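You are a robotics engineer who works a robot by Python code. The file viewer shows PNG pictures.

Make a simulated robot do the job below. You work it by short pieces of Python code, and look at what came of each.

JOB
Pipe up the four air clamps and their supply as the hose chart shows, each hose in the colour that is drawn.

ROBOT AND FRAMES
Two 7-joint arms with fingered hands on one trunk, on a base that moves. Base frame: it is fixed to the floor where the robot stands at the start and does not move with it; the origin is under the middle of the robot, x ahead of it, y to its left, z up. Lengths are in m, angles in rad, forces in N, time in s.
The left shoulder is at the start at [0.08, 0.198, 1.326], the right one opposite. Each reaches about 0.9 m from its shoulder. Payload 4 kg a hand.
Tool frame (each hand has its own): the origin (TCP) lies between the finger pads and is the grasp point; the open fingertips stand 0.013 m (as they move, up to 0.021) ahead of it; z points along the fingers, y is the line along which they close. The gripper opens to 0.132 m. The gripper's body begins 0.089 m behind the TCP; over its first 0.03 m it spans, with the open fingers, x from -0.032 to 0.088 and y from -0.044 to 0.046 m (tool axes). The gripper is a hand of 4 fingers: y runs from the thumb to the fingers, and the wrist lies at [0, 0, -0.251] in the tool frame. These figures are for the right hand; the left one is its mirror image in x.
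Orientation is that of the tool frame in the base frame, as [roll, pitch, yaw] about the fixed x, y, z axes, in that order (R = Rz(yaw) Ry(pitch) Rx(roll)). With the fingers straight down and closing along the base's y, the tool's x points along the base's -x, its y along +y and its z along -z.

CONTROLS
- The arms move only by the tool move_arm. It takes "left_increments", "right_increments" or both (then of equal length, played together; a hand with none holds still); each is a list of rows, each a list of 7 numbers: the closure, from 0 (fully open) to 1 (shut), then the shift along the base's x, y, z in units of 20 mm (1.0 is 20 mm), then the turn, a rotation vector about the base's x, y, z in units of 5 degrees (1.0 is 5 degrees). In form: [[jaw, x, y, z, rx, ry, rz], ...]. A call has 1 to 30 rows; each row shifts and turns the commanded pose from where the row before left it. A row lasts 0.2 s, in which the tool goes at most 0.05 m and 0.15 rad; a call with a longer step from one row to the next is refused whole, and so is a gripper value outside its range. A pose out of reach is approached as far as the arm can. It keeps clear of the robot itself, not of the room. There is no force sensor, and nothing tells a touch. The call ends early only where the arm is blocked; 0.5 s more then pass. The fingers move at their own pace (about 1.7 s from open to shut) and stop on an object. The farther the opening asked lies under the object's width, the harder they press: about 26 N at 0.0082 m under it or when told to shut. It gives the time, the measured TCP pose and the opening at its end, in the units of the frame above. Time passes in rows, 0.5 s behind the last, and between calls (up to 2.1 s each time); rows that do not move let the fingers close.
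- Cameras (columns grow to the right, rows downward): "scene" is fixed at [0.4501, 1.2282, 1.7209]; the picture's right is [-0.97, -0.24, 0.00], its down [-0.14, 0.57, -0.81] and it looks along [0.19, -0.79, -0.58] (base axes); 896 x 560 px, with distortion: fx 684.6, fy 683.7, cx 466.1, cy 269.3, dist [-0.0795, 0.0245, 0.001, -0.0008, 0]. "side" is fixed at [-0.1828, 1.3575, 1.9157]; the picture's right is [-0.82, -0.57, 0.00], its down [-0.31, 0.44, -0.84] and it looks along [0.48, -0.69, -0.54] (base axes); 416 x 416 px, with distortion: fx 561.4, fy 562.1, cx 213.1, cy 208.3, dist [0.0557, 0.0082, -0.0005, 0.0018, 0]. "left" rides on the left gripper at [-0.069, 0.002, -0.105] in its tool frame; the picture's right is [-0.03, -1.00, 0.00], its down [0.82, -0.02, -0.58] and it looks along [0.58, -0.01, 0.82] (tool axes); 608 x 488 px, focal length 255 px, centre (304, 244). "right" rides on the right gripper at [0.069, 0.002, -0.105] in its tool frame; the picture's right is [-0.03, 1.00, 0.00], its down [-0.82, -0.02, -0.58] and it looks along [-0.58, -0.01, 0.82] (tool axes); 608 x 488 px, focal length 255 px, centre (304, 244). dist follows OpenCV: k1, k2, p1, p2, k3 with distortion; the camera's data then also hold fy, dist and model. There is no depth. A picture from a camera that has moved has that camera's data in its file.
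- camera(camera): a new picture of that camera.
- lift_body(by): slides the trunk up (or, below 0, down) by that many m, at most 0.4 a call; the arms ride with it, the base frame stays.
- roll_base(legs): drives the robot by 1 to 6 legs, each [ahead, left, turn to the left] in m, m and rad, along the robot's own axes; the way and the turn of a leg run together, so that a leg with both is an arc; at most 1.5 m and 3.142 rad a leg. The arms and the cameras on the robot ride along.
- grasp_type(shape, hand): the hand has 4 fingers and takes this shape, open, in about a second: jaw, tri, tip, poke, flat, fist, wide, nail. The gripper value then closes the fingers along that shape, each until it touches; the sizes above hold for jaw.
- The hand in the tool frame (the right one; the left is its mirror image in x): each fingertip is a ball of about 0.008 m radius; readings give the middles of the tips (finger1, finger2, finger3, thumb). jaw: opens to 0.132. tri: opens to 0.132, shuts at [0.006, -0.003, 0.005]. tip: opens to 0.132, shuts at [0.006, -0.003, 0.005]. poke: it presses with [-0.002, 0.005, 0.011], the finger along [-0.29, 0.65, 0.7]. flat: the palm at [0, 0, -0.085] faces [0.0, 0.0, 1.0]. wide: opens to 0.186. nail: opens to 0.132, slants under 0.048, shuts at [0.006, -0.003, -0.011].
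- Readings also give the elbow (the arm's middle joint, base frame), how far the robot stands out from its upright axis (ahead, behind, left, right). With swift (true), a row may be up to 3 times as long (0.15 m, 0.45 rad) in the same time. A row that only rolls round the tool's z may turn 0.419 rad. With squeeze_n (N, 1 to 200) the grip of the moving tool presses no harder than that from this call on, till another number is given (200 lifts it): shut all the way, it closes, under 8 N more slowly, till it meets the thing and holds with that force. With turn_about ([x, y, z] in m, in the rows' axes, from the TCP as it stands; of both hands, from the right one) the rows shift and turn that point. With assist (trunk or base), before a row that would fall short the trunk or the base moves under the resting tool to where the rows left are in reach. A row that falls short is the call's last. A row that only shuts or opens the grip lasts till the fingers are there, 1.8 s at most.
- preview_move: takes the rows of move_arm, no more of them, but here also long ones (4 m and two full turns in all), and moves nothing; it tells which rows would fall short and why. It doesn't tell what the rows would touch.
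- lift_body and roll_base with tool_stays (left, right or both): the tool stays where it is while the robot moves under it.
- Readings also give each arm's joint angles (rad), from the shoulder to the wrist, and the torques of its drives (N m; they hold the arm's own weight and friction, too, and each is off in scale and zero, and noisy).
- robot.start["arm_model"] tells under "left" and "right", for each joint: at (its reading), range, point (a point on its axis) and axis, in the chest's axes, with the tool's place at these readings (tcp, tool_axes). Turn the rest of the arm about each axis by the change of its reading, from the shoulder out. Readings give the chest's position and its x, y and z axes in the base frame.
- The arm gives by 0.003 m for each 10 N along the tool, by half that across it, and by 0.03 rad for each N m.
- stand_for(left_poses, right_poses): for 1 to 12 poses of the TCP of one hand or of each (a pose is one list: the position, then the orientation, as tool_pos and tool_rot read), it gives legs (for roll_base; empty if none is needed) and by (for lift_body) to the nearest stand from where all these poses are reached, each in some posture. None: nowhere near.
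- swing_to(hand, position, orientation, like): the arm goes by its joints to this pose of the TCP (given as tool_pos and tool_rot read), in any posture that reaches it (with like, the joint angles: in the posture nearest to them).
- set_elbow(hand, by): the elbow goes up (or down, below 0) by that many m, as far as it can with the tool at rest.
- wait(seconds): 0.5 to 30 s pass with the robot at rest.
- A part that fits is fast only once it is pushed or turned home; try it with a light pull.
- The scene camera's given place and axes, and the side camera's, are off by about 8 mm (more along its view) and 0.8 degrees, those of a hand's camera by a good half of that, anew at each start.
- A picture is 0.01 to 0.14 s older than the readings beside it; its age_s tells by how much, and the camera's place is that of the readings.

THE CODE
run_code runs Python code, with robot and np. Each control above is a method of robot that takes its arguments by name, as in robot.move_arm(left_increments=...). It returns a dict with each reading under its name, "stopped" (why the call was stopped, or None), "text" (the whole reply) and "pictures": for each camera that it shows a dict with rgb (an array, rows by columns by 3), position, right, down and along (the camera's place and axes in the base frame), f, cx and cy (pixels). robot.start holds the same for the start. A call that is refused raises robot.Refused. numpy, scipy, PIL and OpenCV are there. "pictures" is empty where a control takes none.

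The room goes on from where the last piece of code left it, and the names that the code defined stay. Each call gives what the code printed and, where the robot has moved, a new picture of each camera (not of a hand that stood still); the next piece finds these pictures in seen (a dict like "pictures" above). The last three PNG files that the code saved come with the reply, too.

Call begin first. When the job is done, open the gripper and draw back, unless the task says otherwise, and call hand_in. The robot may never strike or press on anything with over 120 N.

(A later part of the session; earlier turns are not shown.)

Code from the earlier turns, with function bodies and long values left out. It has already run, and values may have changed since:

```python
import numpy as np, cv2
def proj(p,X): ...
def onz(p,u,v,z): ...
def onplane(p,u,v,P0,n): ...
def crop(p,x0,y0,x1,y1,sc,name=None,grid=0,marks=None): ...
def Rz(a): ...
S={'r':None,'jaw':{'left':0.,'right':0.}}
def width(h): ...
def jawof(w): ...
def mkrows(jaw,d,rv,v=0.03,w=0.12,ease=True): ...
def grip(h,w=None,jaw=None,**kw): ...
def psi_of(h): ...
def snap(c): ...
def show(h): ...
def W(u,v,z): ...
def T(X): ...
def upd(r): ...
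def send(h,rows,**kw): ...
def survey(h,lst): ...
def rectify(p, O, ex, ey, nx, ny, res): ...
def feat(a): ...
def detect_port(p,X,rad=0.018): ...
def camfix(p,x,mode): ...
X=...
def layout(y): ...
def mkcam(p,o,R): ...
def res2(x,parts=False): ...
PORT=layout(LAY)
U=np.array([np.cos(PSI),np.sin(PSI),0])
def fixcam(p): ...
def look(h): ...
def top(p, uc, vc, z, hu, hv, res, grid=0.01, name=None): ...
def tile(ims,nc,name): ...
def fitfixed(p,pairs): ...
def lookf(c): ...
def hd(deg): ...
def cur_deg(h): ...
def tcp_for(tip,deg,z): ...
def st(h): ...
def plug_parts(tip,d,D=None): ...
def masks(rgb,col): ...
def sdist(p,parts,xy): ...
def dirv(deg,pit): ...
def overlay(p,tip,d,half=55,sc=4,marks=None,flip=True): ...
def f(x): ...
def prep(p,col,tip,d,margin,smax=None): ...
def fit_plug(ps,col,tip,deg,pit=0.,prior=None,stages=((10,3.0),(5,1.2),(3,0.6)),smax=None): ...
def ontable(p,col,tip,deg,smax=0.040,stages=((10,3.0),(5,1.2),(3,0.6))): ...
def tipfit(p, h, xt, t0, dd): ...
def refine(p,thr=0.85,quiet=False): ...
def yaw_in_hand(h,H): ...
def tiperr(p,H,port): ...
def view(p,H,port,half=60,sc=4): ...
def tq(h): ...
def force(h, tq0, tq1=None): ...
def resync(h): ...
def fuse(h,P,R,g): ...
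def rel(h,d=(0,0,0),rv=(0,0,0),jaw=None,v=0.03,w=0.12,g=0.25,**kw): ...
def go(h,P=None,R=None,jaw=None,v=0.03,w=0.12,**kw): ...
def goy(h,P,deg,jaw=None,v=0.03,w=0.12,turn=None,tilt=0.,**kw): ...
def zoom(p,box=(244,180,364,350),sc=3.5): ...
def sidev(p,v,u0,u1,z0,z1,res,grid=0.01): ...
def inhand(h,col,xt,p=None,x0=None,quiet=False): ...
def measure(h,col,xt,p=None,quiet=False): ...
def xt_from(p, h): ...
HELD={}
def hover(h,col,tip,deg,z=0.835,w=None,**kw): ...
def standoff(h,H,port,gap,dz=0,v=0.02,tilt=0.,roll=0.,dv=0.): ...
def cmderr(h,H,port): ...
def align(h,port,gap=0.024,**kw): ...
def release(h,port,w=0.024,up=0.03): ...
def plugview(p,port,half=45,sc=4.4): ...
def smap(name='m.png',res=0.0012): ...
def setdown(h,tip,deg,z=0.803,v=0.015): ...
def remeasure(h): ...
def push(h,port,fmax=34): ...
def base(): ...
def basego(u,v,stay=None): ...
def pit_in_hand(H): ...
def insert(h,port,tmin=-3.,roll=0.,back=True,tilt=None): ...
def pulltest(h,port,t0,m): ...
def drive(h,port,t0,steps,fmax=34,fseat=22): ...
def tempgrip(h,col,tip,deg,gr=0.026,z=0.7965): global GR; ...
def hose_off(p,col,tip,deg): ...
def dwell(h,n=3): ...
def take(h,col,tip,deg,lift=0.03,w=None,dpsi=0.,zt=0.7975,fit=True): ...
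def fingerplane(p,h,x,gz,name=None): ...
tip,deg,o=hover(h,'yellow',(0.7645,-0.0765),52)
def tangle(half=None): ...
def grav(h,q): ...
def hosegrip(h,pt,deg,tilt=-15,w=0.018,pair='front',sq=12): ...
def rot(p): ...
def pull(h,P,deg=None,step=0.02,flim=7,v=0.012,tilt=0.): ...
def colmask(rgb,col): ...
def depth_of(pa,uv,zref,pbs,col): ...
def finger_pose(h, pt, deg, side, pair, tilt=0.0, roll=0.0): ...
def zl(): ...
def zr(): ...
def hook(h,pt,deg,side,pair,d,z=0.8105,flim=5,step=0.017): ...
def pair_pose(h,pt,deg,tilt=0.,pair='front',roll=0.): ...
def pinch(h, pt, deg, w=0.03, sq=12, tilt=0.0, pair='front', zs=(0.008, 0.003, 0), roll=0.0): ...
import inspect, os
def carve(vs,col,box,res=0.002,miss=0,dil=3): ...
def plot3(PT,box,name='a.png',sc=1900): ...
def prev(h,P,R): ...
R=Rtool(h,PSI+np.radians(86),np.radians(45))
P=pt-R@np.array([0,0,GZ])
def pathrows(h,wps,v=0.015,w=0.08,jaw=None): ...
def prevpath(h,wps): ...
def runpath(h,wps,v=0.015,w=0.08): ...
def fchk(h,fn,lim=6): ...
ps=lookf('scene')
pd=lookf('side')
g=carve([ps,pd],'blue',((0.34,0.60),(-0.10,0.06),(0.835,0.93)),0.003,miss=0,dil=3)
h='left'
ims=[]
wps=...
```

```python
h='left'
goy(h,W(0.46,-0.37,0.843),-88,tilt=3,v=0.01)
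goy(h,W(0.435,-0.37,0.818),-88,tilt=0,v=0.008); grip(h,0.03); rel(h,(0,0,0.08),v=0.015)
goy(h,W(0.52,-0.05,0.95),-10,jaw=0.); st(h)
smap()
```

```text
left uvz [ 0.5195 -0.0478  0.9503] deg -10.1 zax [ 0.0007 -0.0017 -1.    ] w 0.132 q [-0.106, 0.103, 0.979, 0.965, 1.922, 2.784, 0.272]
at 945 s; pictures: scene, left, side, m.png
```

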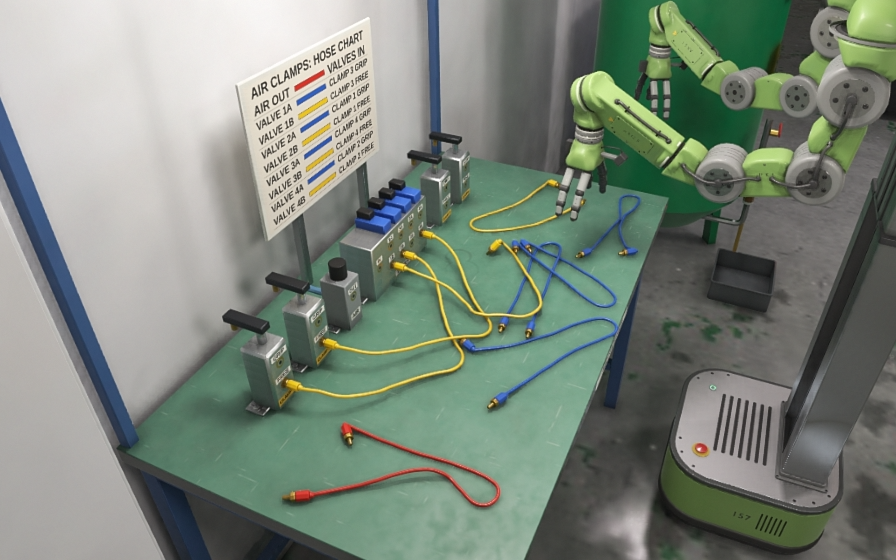

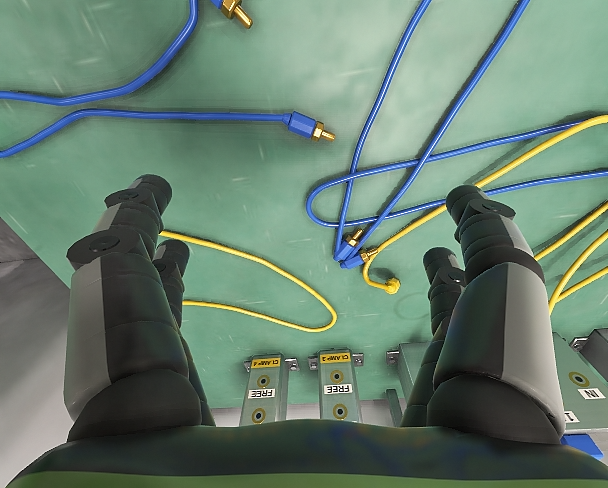

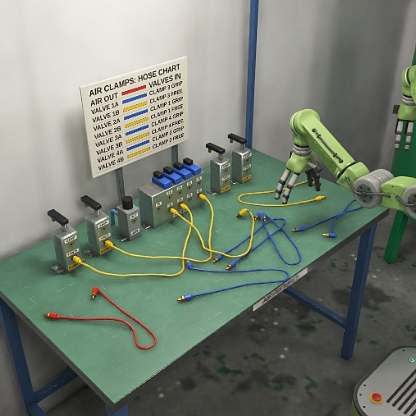

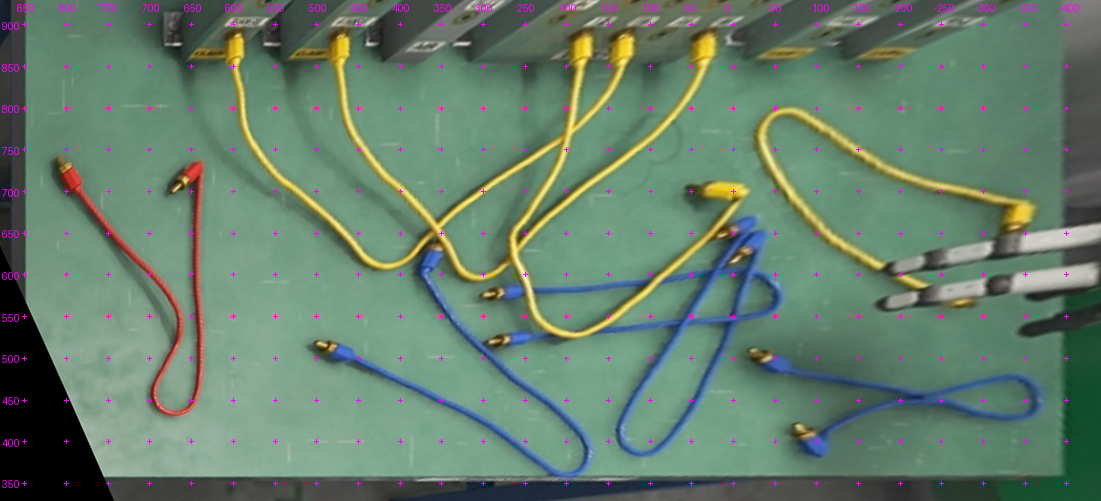

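```python
goy('left',W(0.50,0.12,0.96),0)
basego(0.14,0.10)
h='right'
goy(h,W(0.66,-0.10,0.93),30); pa=look(h)
goy(h,W(0.69,-0.04,0.90),80); pb=look(h)
goy(h,W(0.65,0.03,0.90),0); pc=look(h); st(h); st('left')
tile([rot(p) for p in (pa,pb,pc)],3,'a.png')
box=((0.60,0.76),(-0.06,0.10),(0.80,0.87))
PT={c:carve([pa,pb,pc],c,box,0.001,miss=0,dil=1) for c in ('yellow',)}
plot3(PT,box,'b.png',sc=3600)
```

```text
base [0.144 0.104 0.013] chest z 1.3093
right uvz [0.6494 0.0296 0.8999] deg 0.1 zax [ 0.003  -0.0006 -1.    ] w 0.1323 q [-0.276, 0.117, 0.586, 1.361, 1.841, 2.866, 0.555]
left uvz [0.6699 0.4212 0.957 ] deg 0.2 zax [ 0.     -0.0006 -1.    ] w 0.132 q [0.255, 0.049, 1.087, 0.908, 1.913, 2.793, 0.079]
at 958 s; pictures: scene, right, left, side, a.png, b.png
```

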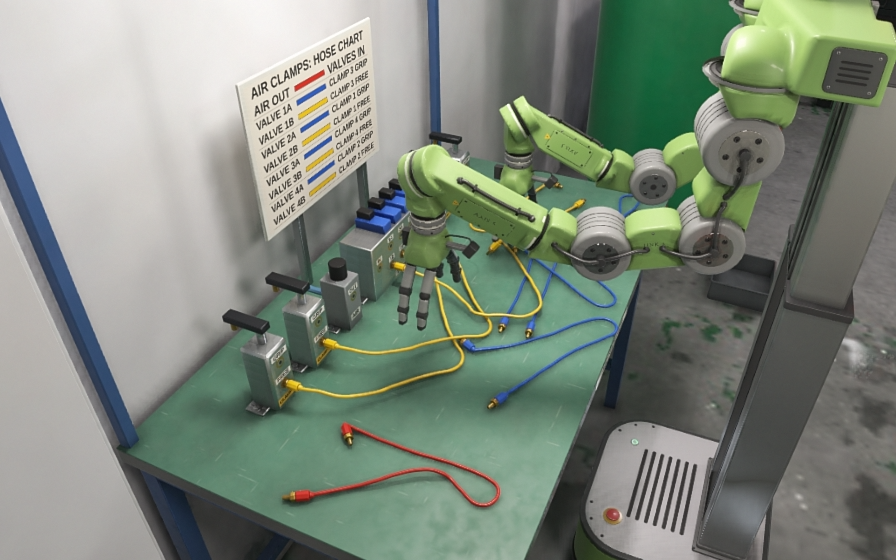

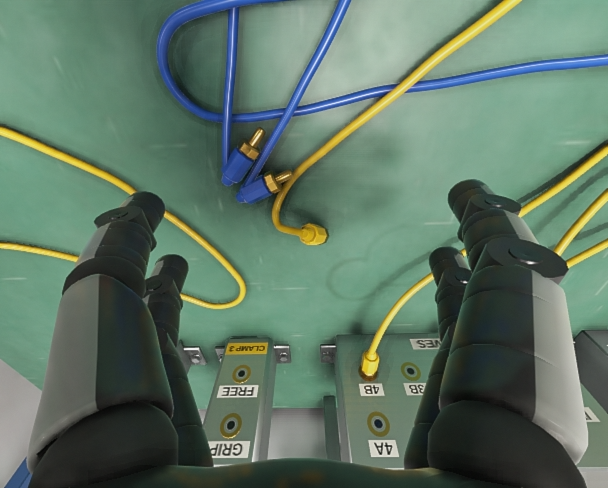

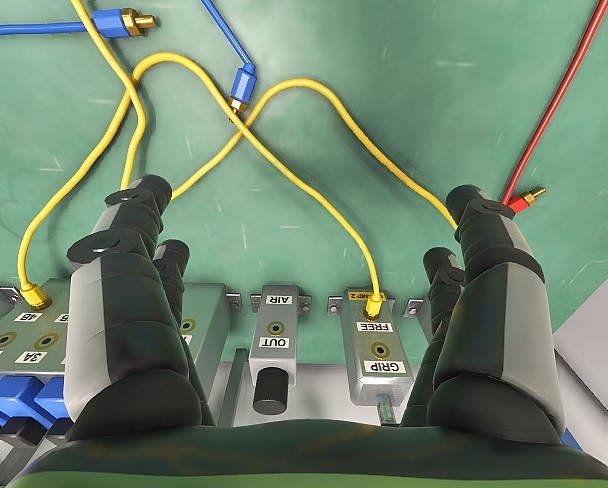

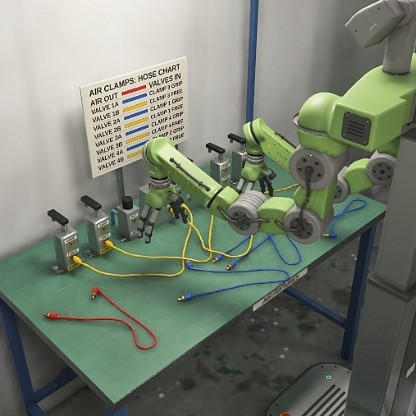

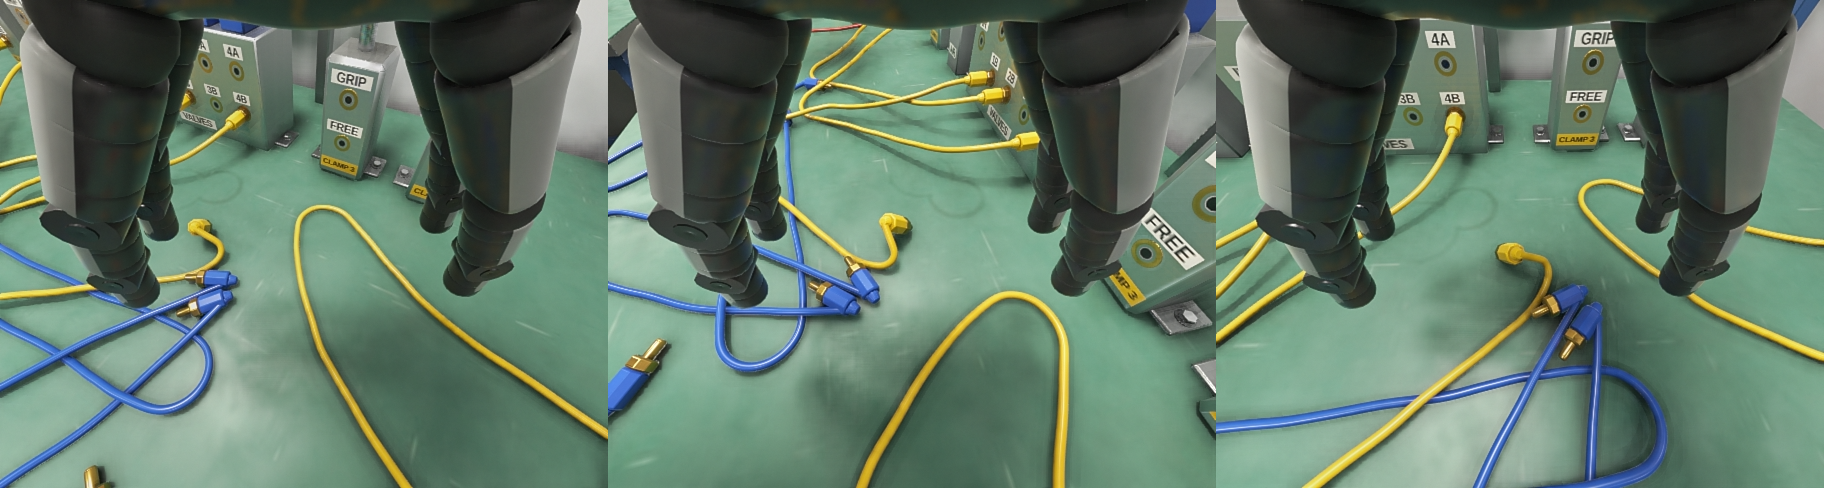

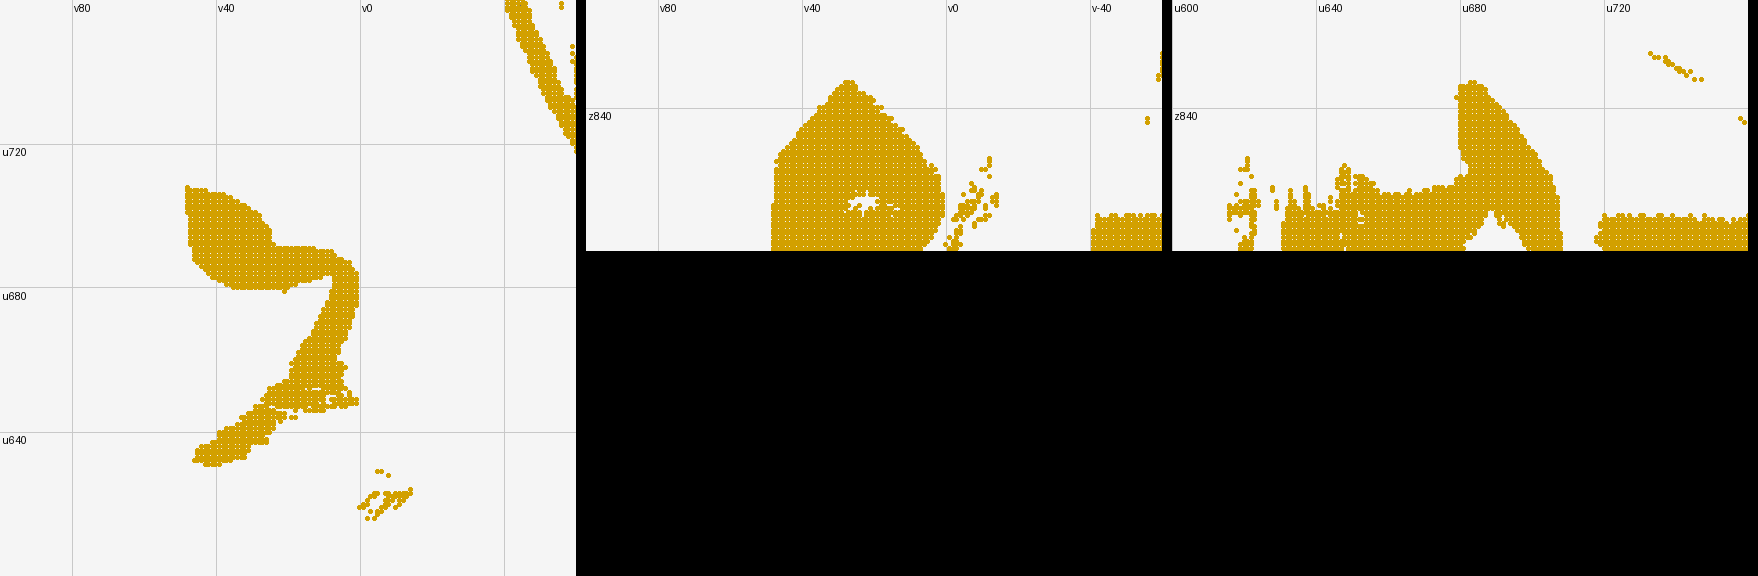

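```python
h='right'
t,dg,pit,e=fit_plug([pa,pb,pc],'yellow',W(0.703,0.045,0.802),45,-55); print(T(t),dg,pit,e)
body=T(t-dirv(dg,pit)*0.031); print(body)
ims=[overlay(p,t,dirv(dg,pit),50) for p in (pa,pb,pc)]
if e<0.3:
    ok=pinch(h,tuple(body),dg,w=0.034,sq=4,tilt=-16,pair='front',zs=(0.006,0)); print(ok); ims.append(rot(look(h)))
tile(ims,4,'a.png')
```

```text
[0.7065 0.0462 0.8041] 38.498507774756476 -48.66307700940033 0.26959254733562144
[0.6904 0.0335 0.8274]
dz 0 F [ 2.   1.2 -3.2] gaps rear/front [0.0127 0.0281]
True
at 966 s; pictures: scene, right, side
```

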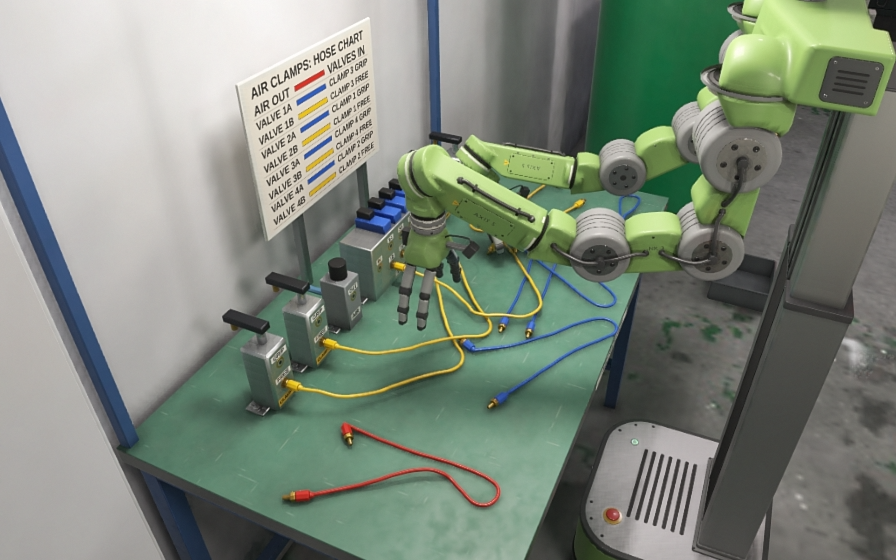

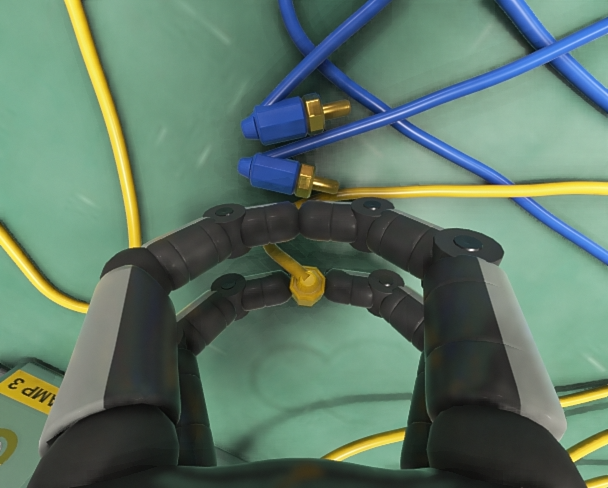

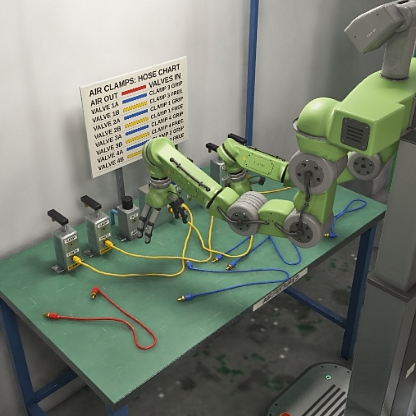

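```python
h='right'
def fp(pt,deg,tl): return pair_pose(h,pt,deg,tl,'front')
go(h,*fp((0.70,0.035,0.836),40,-14),v=0.008)
go(h,*fp((0.742,0.035,0.834),50,-3),v=0.008); ims=[rot(look(h))]; t0=tq(h)
for k,(zz,b) in enumerate(((0.826,0.0),(0.820,0.003),(0.814,0.005),(0.809,0.006))):
    q=np.array([0.742,0.035])-b*np.array([np.cos(np.radians(50)),np.sin(np.radians(50))])
    go(h,*fp((q[0],q[1],zz),50,-3-2*k),g=0); F=force(h,t0); print(zz,F.round(1))
    if F[2]<-7: break
ims.append(rot(look(h))); grip(h,0.032); ims.append(rot(look(h))); rel(h,(0,0,0.05),v=0.012); ims.append(rot(look(h)))
tile(ims,2,'a.png')
```

```text
0.826 [ 0.   0.2 -0.3]
0.82 [ 0.3  0.6 -1.6]
0.814 [-2.2 -1.4  1.5]
0.809 [-1.3 -0.6  0.9]
at 974 s; pictures: scene, right, side, a.png
```

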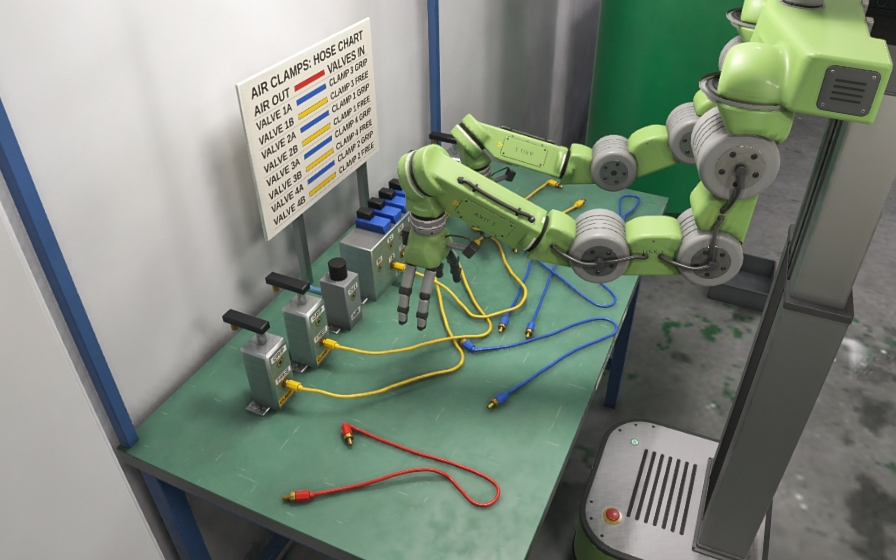

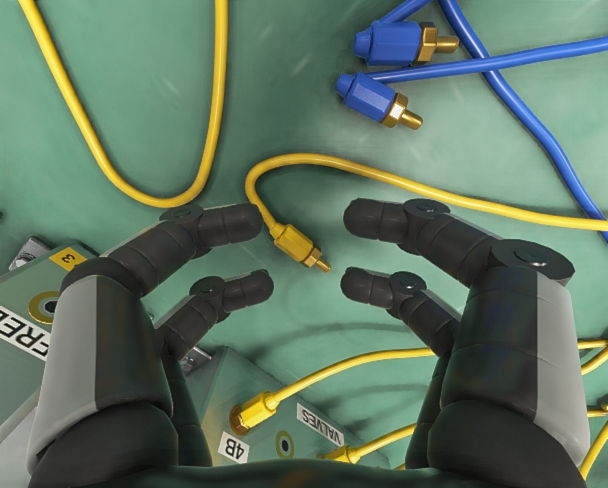

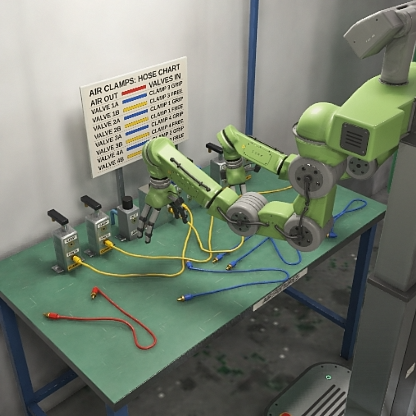

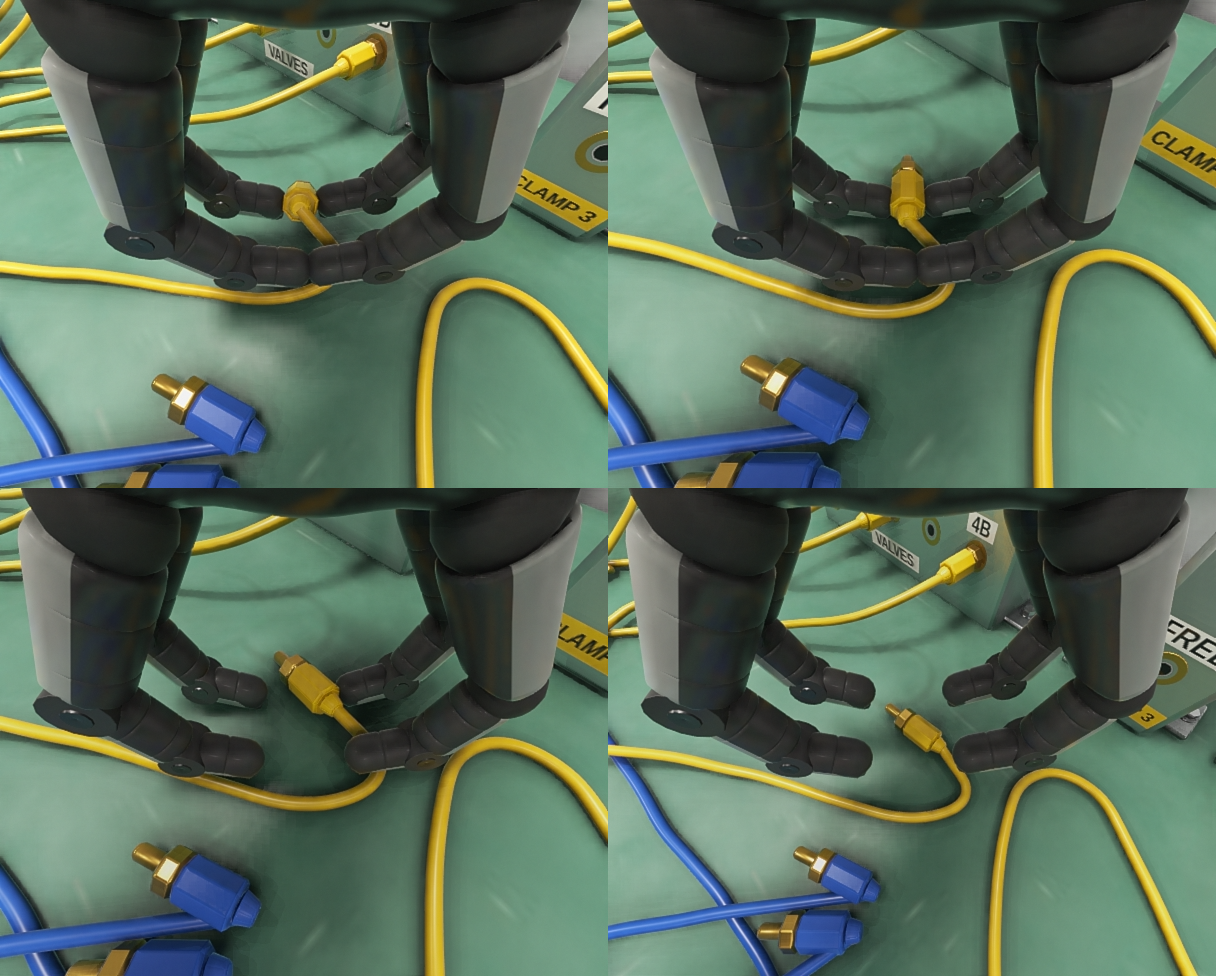

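```python
h='right'
pa=look(h); tp=T(onz(pa,330,270,0.807)); print(tp)
goy(h,tcp_for(tp[:2],90,0.84),90,jaw=jawof(0.034)); pb=look(h)
t,dg,pit,e=fit_plug([pa,pb],'yellow',W(*tp),90,-10); print(T(t),dg,pit,e)
tile([overlay(p,t,dirv(dg,pit),60) for p in (pa,pb)],2,'a.png'); st(h)
```

```text
[0.7414 0.0592 0.807 ]
[0.7425 0.0582 0.806 ] 96.96364591923461 0.5772348581468004 0.1853750285613273
right uvz [0.7418 0.0051 0.8402] deg 90.1 zax [-0.0036  0.001  -1.    ] w 0.0334 q [-0.18, 0.461, 0.363, 1.012, 2.286, 2.323, -0.665]
at 976 s; pictures: scene, right, side, a.png
```

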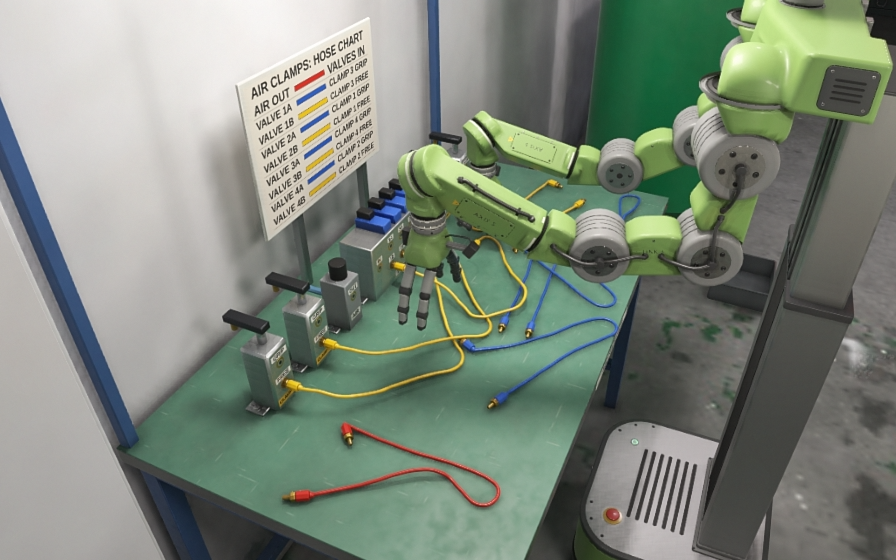

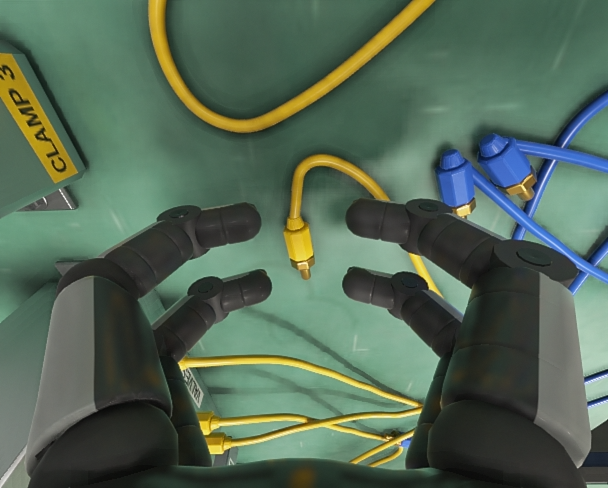

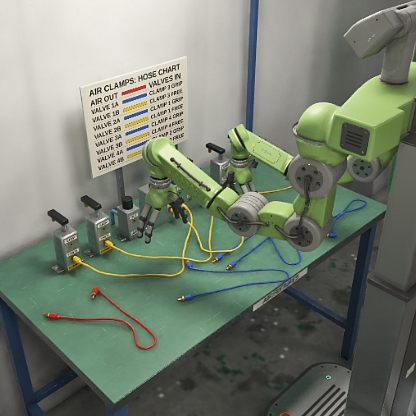

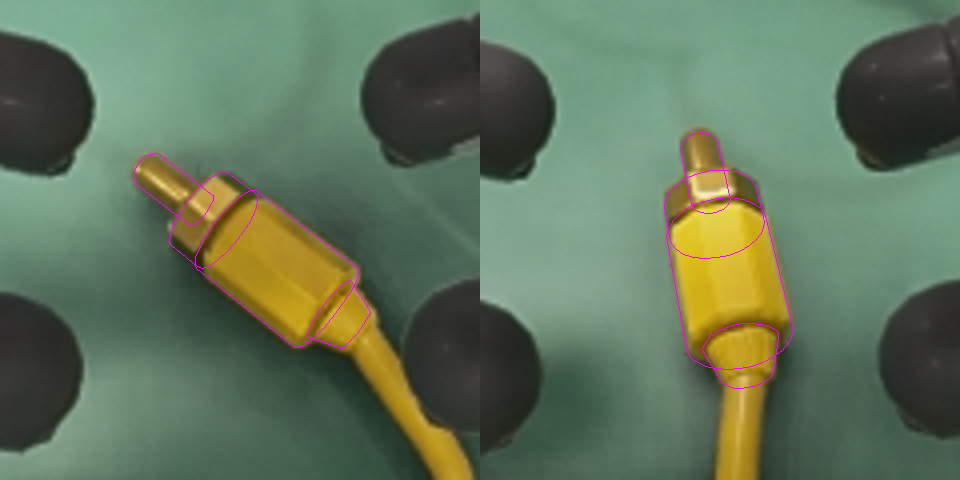

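```python
h='right'; GR=0.034
H,ims=take(h,'yellow',T(t)[:2],dg,lift=0.04,w=0.028,dpsi=-3)
tile(ims,3,'a.png'); print(S.get('fitok'))
```

```text
plug [0.743  0.0556 0.808 ] deg 96.9 e 0.18
down: cmd z 0.7975 meas 0.8009 F [ 0.9 -0.2 -3.2] HIGH!
xt 0.0501
tip(tool) [-50.5  -0.6 -10.7] yaw -3.6 pit -0.1 e 0.18 0.09 
tips y [ 0.0159  0.0142 -0.0115 -0.0017]
True
at 985 s; pictures: scene, right, side, a.png
```

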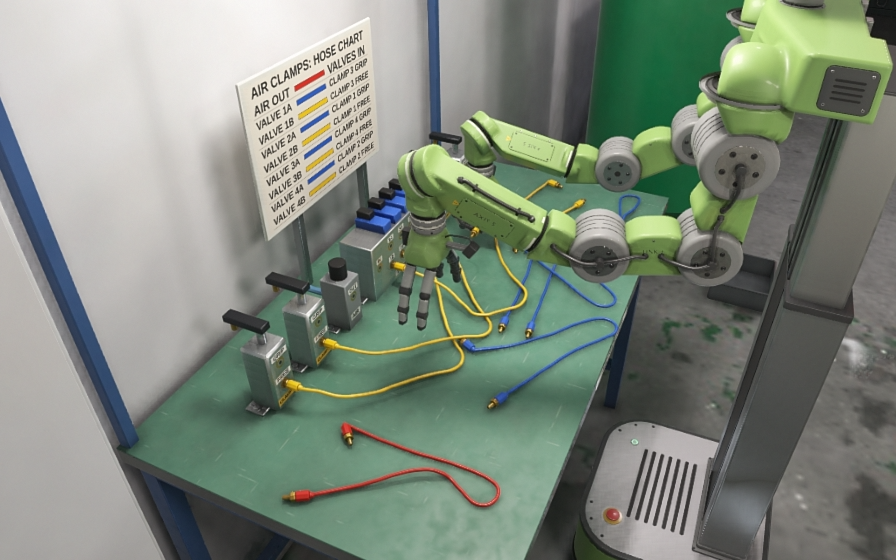

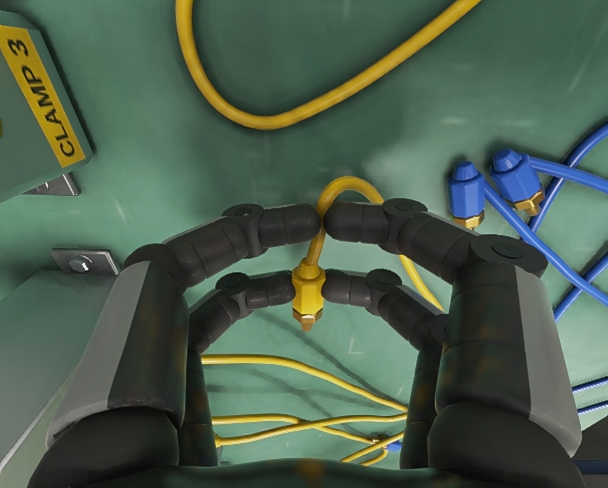

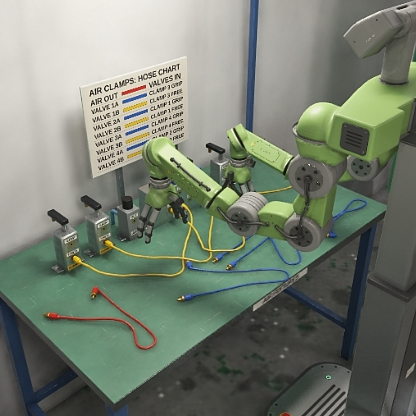

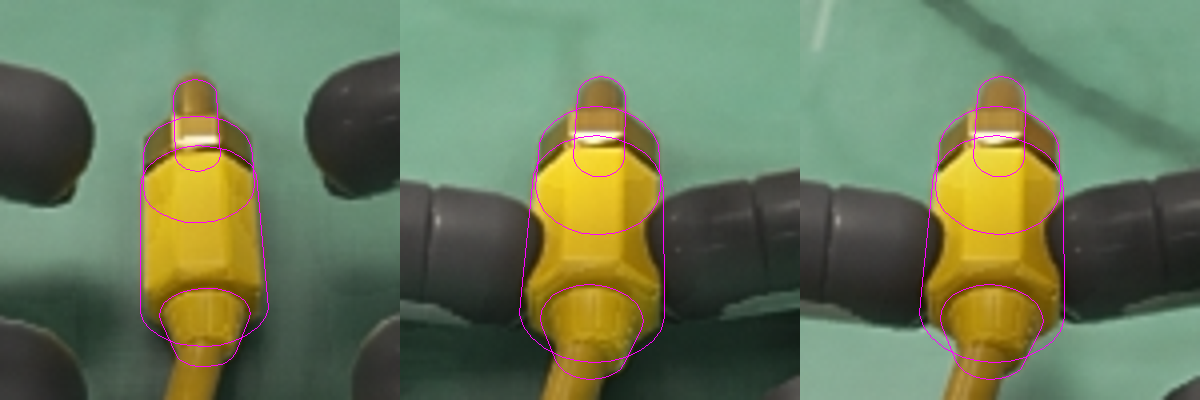

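```python
h='right'
ok=pull(h,W(0.715,-0.045,0.85),0,step=0.015,flim=7)
goy('left',W(0.62,0.50,0.96),0)
basego(0.22,0.08,stay='right'); st(h)
o,p=remeasure(h); print(S['fitok'])
tile([o,rot(p)],2,'a.png')
```

```text
forces [1.9 1.6 1.1 0.2]
base [0.216 0.079 0.01 ] chest z 1.2931
right uvz [ 0.7139 -0.045   0.8494] deg -0.0 zax [-0.002  -0.0046 -1.    ] w 0.0024 q [-0.169, 0.073, 0.475, 1.482, 1.946, 2.749, 0.559]
tip(tool) [-50.5  -0.5 -10.6] yaw -3.4 pit -0.4 e 0.24 0.09 
tips y [ 0.015   0.0142 -0.0115 -0.0017]
True
at 994 s; pictures: scene, right, left, side, a.png
```

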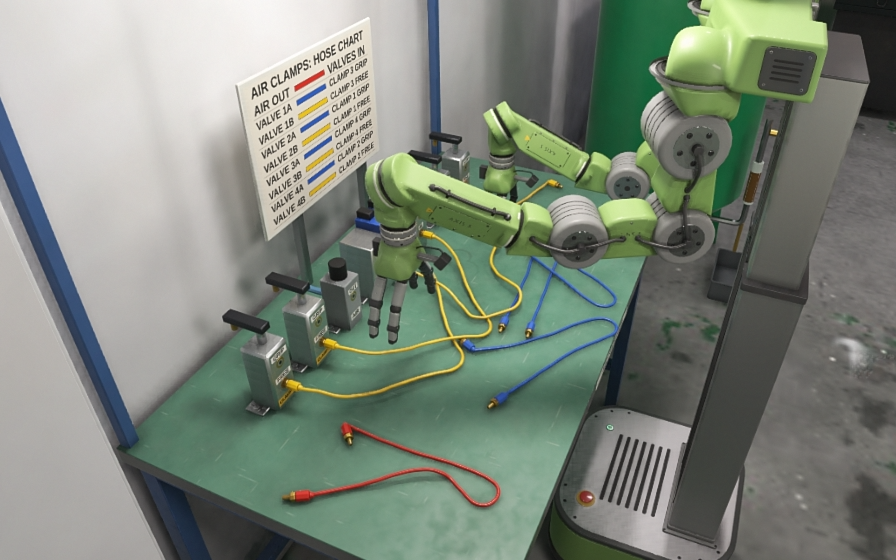

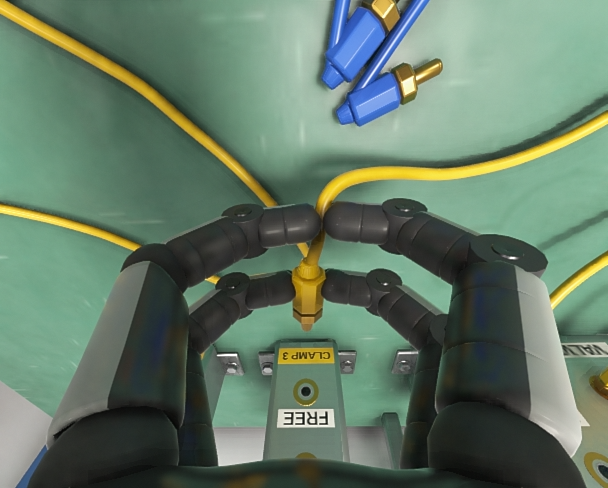

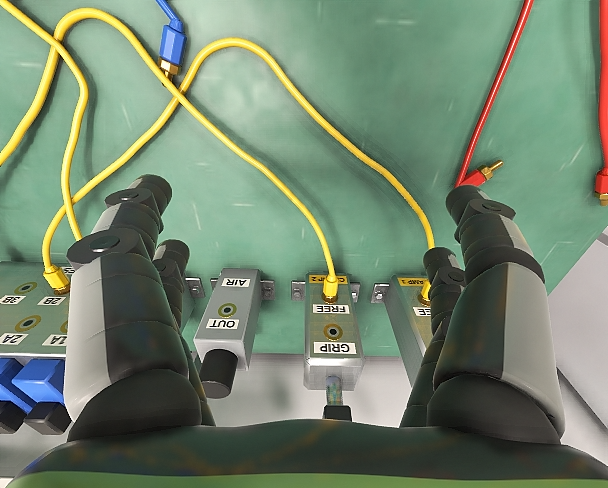

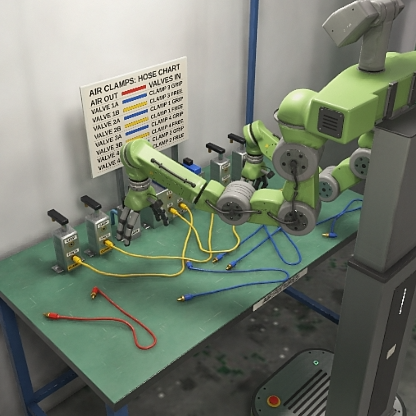

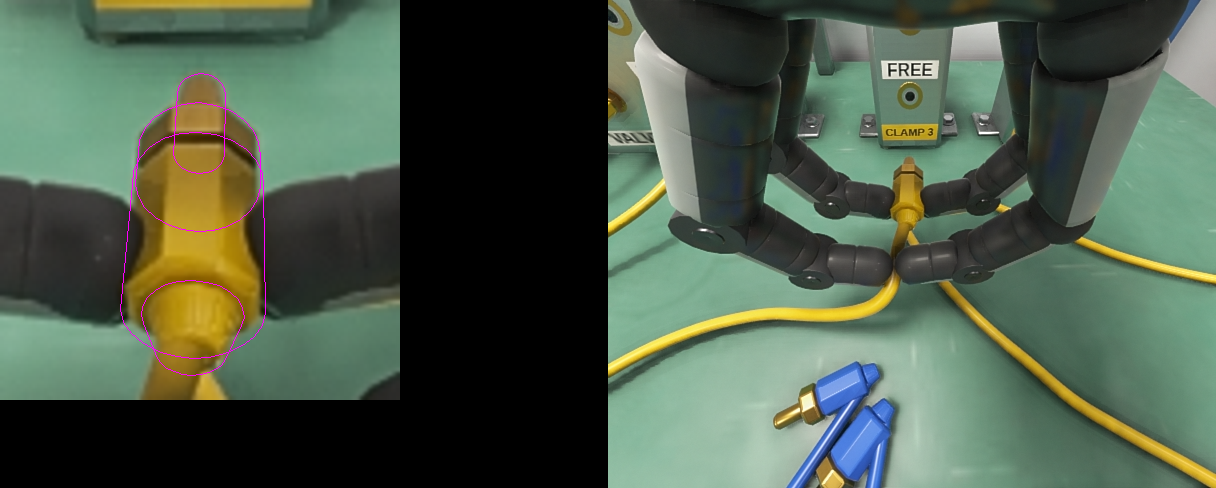

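```python
ok,ims=insert('right','C3F',tmin=1.5); tile(ims,4,'a.png')
```

```text
ports [('C3F', 0.91)] corr [-0.2  0.5 -0.7  0.2  0.3  0.2]
err mm [-24.7   0.4   0.1]
ports [('C3F', 0.91)] corr [-0.2  0.3 -0.7  0.1  0.4  0.1]
err mm [-24.9   0.6   0.2]
JAM at the mouth
2/-0.5:9(1,-1) 5/-0.2:15(2,-2)
NOT SEATED
C3F FAILED
at 1001 s; pictures: scene, right, side, a.png
```

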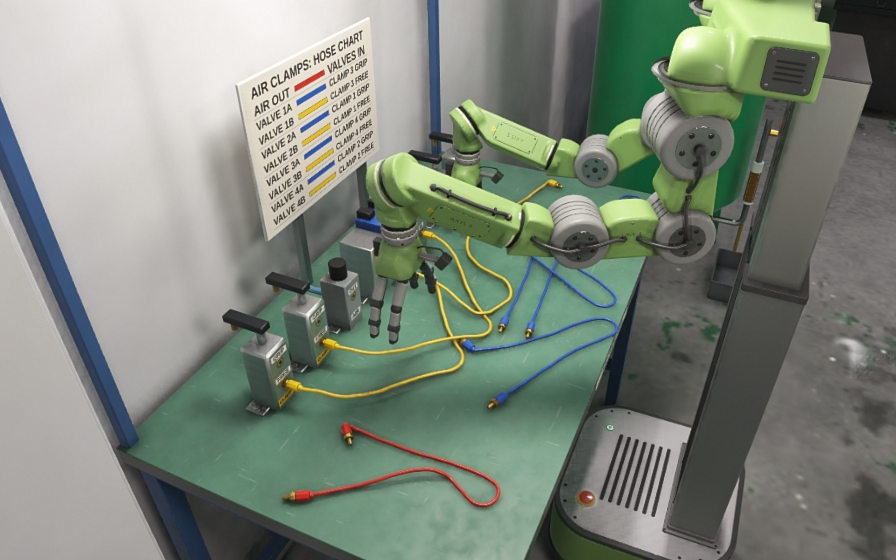

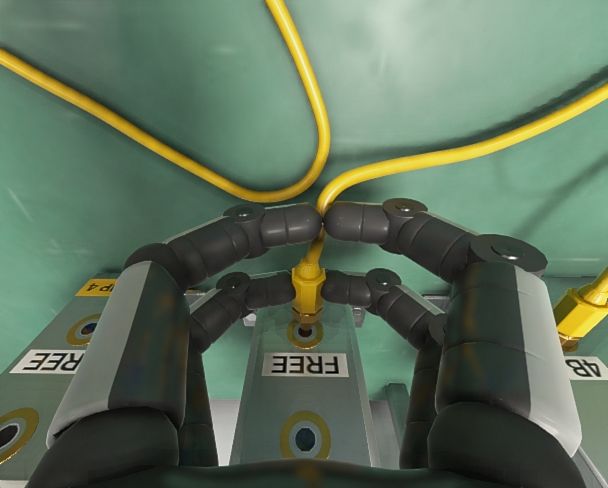

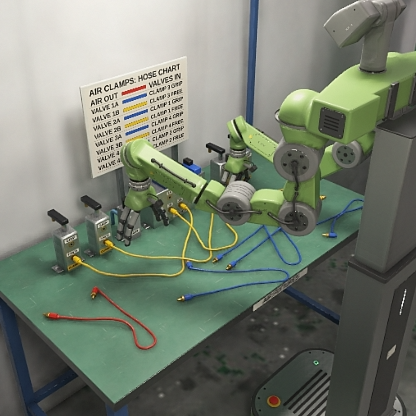

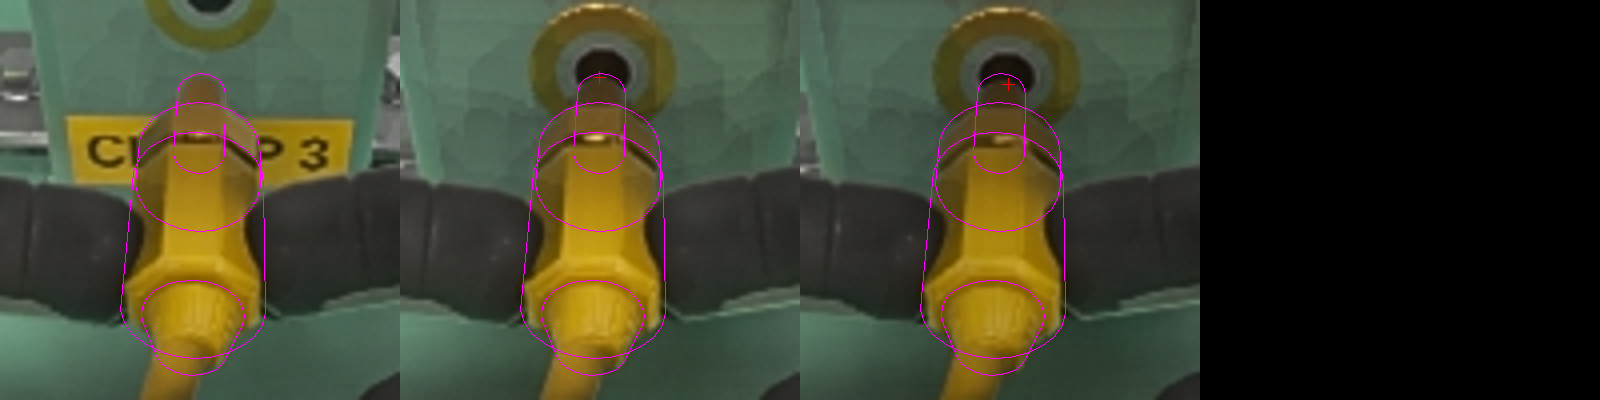

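```python
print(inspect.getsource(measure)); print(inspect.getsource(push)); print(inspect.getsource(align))
h='right'; port='C3F'
p=refine(look(h),thr=0.6); H=HELD[h]['H']; print('F',force(h,S['t0']).round(1),'tiperr',tiperr(p,H,port)*1000)
P,R=p['tool']; tip=P+R@H[0]; q=proj(p,tip); X=onplane(p,q[0],q[1],PORT[port],U); print('on face',T(X-PORT[port])*1000,'tool',R.T@(X-P)*1000)
view(p,H,port,50).resize((800,800)).save('a.png')
```

```text
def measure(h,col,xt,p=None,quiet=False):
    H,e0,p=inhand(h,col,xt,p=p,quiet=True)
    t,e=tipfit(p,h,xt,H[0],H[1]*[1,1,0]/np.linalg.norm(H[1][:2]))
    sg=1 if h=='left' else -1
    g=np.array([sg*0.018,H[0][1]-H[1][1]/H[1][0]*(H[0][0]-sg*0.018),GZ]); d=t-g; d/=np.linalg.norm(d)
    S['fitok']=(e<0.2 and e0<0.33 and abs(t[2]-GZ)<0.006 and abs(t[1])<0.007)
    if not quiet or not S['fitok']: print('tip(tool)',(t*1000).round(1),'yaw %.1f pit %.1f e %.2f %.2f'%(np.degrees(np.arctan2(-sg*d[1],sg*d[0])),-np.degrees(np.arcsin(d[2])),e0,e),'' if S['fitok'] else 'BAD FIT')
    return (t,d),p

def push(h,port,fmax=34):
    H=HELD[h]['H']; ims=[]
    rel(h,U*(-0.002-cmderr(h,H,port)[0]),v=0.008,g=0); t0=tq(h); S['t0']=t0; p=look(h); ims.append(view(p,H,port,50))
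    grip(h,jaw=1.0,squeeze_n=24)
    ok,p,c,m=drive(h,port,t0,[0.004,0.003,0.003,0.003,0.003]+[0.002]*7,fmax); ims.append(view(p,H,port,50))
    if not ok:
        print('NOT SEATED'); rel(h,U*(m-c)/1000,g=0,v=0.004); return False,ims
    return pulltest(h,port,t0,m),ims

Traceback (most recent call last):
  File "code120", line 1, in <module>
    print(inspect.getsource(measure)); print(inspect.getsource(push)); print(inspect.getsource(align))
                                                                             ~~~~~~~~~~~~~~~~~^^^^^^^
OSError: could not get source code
at 1001 s; pictures: none, as the robot has not moved
```

```python
h='right'; port='C3F'
p=refine(look(h),thr=0.6); H=HELD[h]['H']; print('F',force(h,S['t0']).round(1),'tiperr',tiperr(p,H,port)*1000)
P,R=p['tool']; tip=P+R@H[0]; q=proj(p,tip); X=onplane(p,q[0],q[1],PORT[port],U); print('on face',T(X-PORT[port])*1000,'tool',R.T@(X-P)*1000)
view(p,H,port,50).resize((800,800)).save('a.png')
```

```text
ports [('C3G', 0.62), ('C3F', 0.69), ('C4F', 0.66)] corr [-0.3 -0.1 -1.   0.6  0.3 -0.2]
F [ 5.7  1.  -0.4] tiperr [-0.8947  0.785  -1.7091]
on face [ 0.      0.8099 -2.3437] tool [-51.3776  -0.5611  -9.9355]
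at 1001 s; pictures: a.png
```

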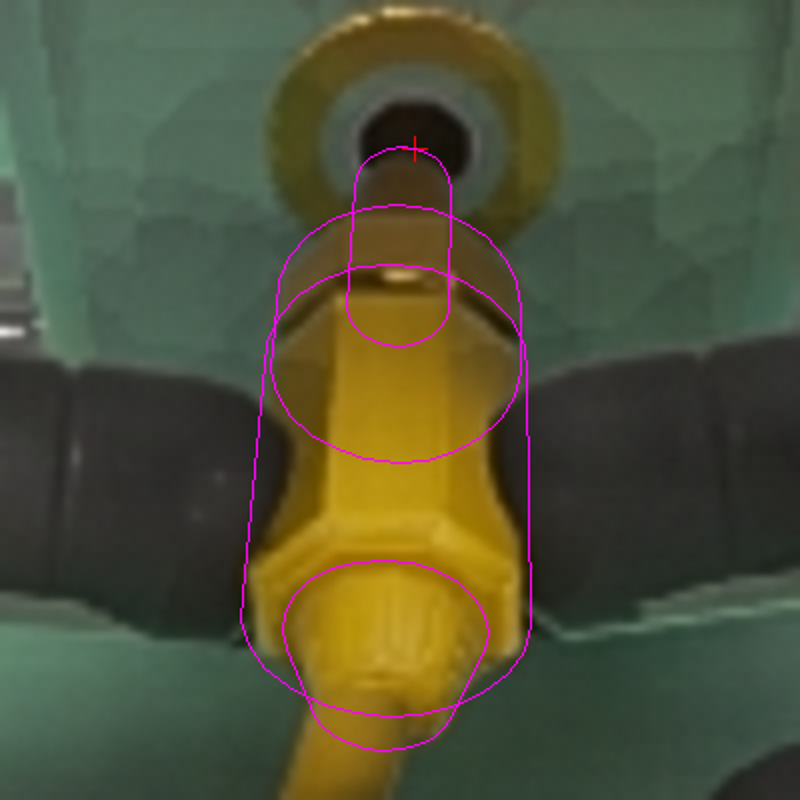

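```python
t_=R.T@(X-P); HELD[h]['H']=(t_,H[1]); HELD[h]['xt']=abs(t_[0]); H=HELD[h]['H']
def reaim(h,port,gap=0.003,dz=0.0003,n=2):
    H=HELD[h]['H']; rel(h,U*(-gap-cmderr(h,H,port)[0]),v=0.004,g=0); dwell(h,2)
    for i in range(n):
        p=refine(look(h),thr=0.6); fuse(h,*p['tool'],0.6); e=tiperr(p,H,port)-np.array([0,0,dz]); print('err mm',(e*1000).round(1))
        if max(abs(e[1:]))<0.0003: break
        rel(h,W(0,-e[1],-e[2])*(1 if i==0 else 0.7),g=0); dwell(h,1)
    return refine(look(h),thr=0.6,quiet=True)
p=reaim(h,port); print(tiperr(p,H,port)*1000); view(p,H,port,50).resize((800,800)).save('a.png')
```

```text
ports [('C3G', 0.63), ('C3F', 0.61), ('C4F', 0.61)] corr [ 0.5 -0.1  0.6  0.3 -0.3  0.1]
err mm [-0.8  0.7 -1.2]
ports [('C3G', 0.66)] corr [ 0.   0.1  0.   0.  -0.   0.1]
err mm [-1.4  0.3 -0.2]
[-1.3514  0.2854  0.1417]
at 1003 s; pictures: scene, side, a.png
```

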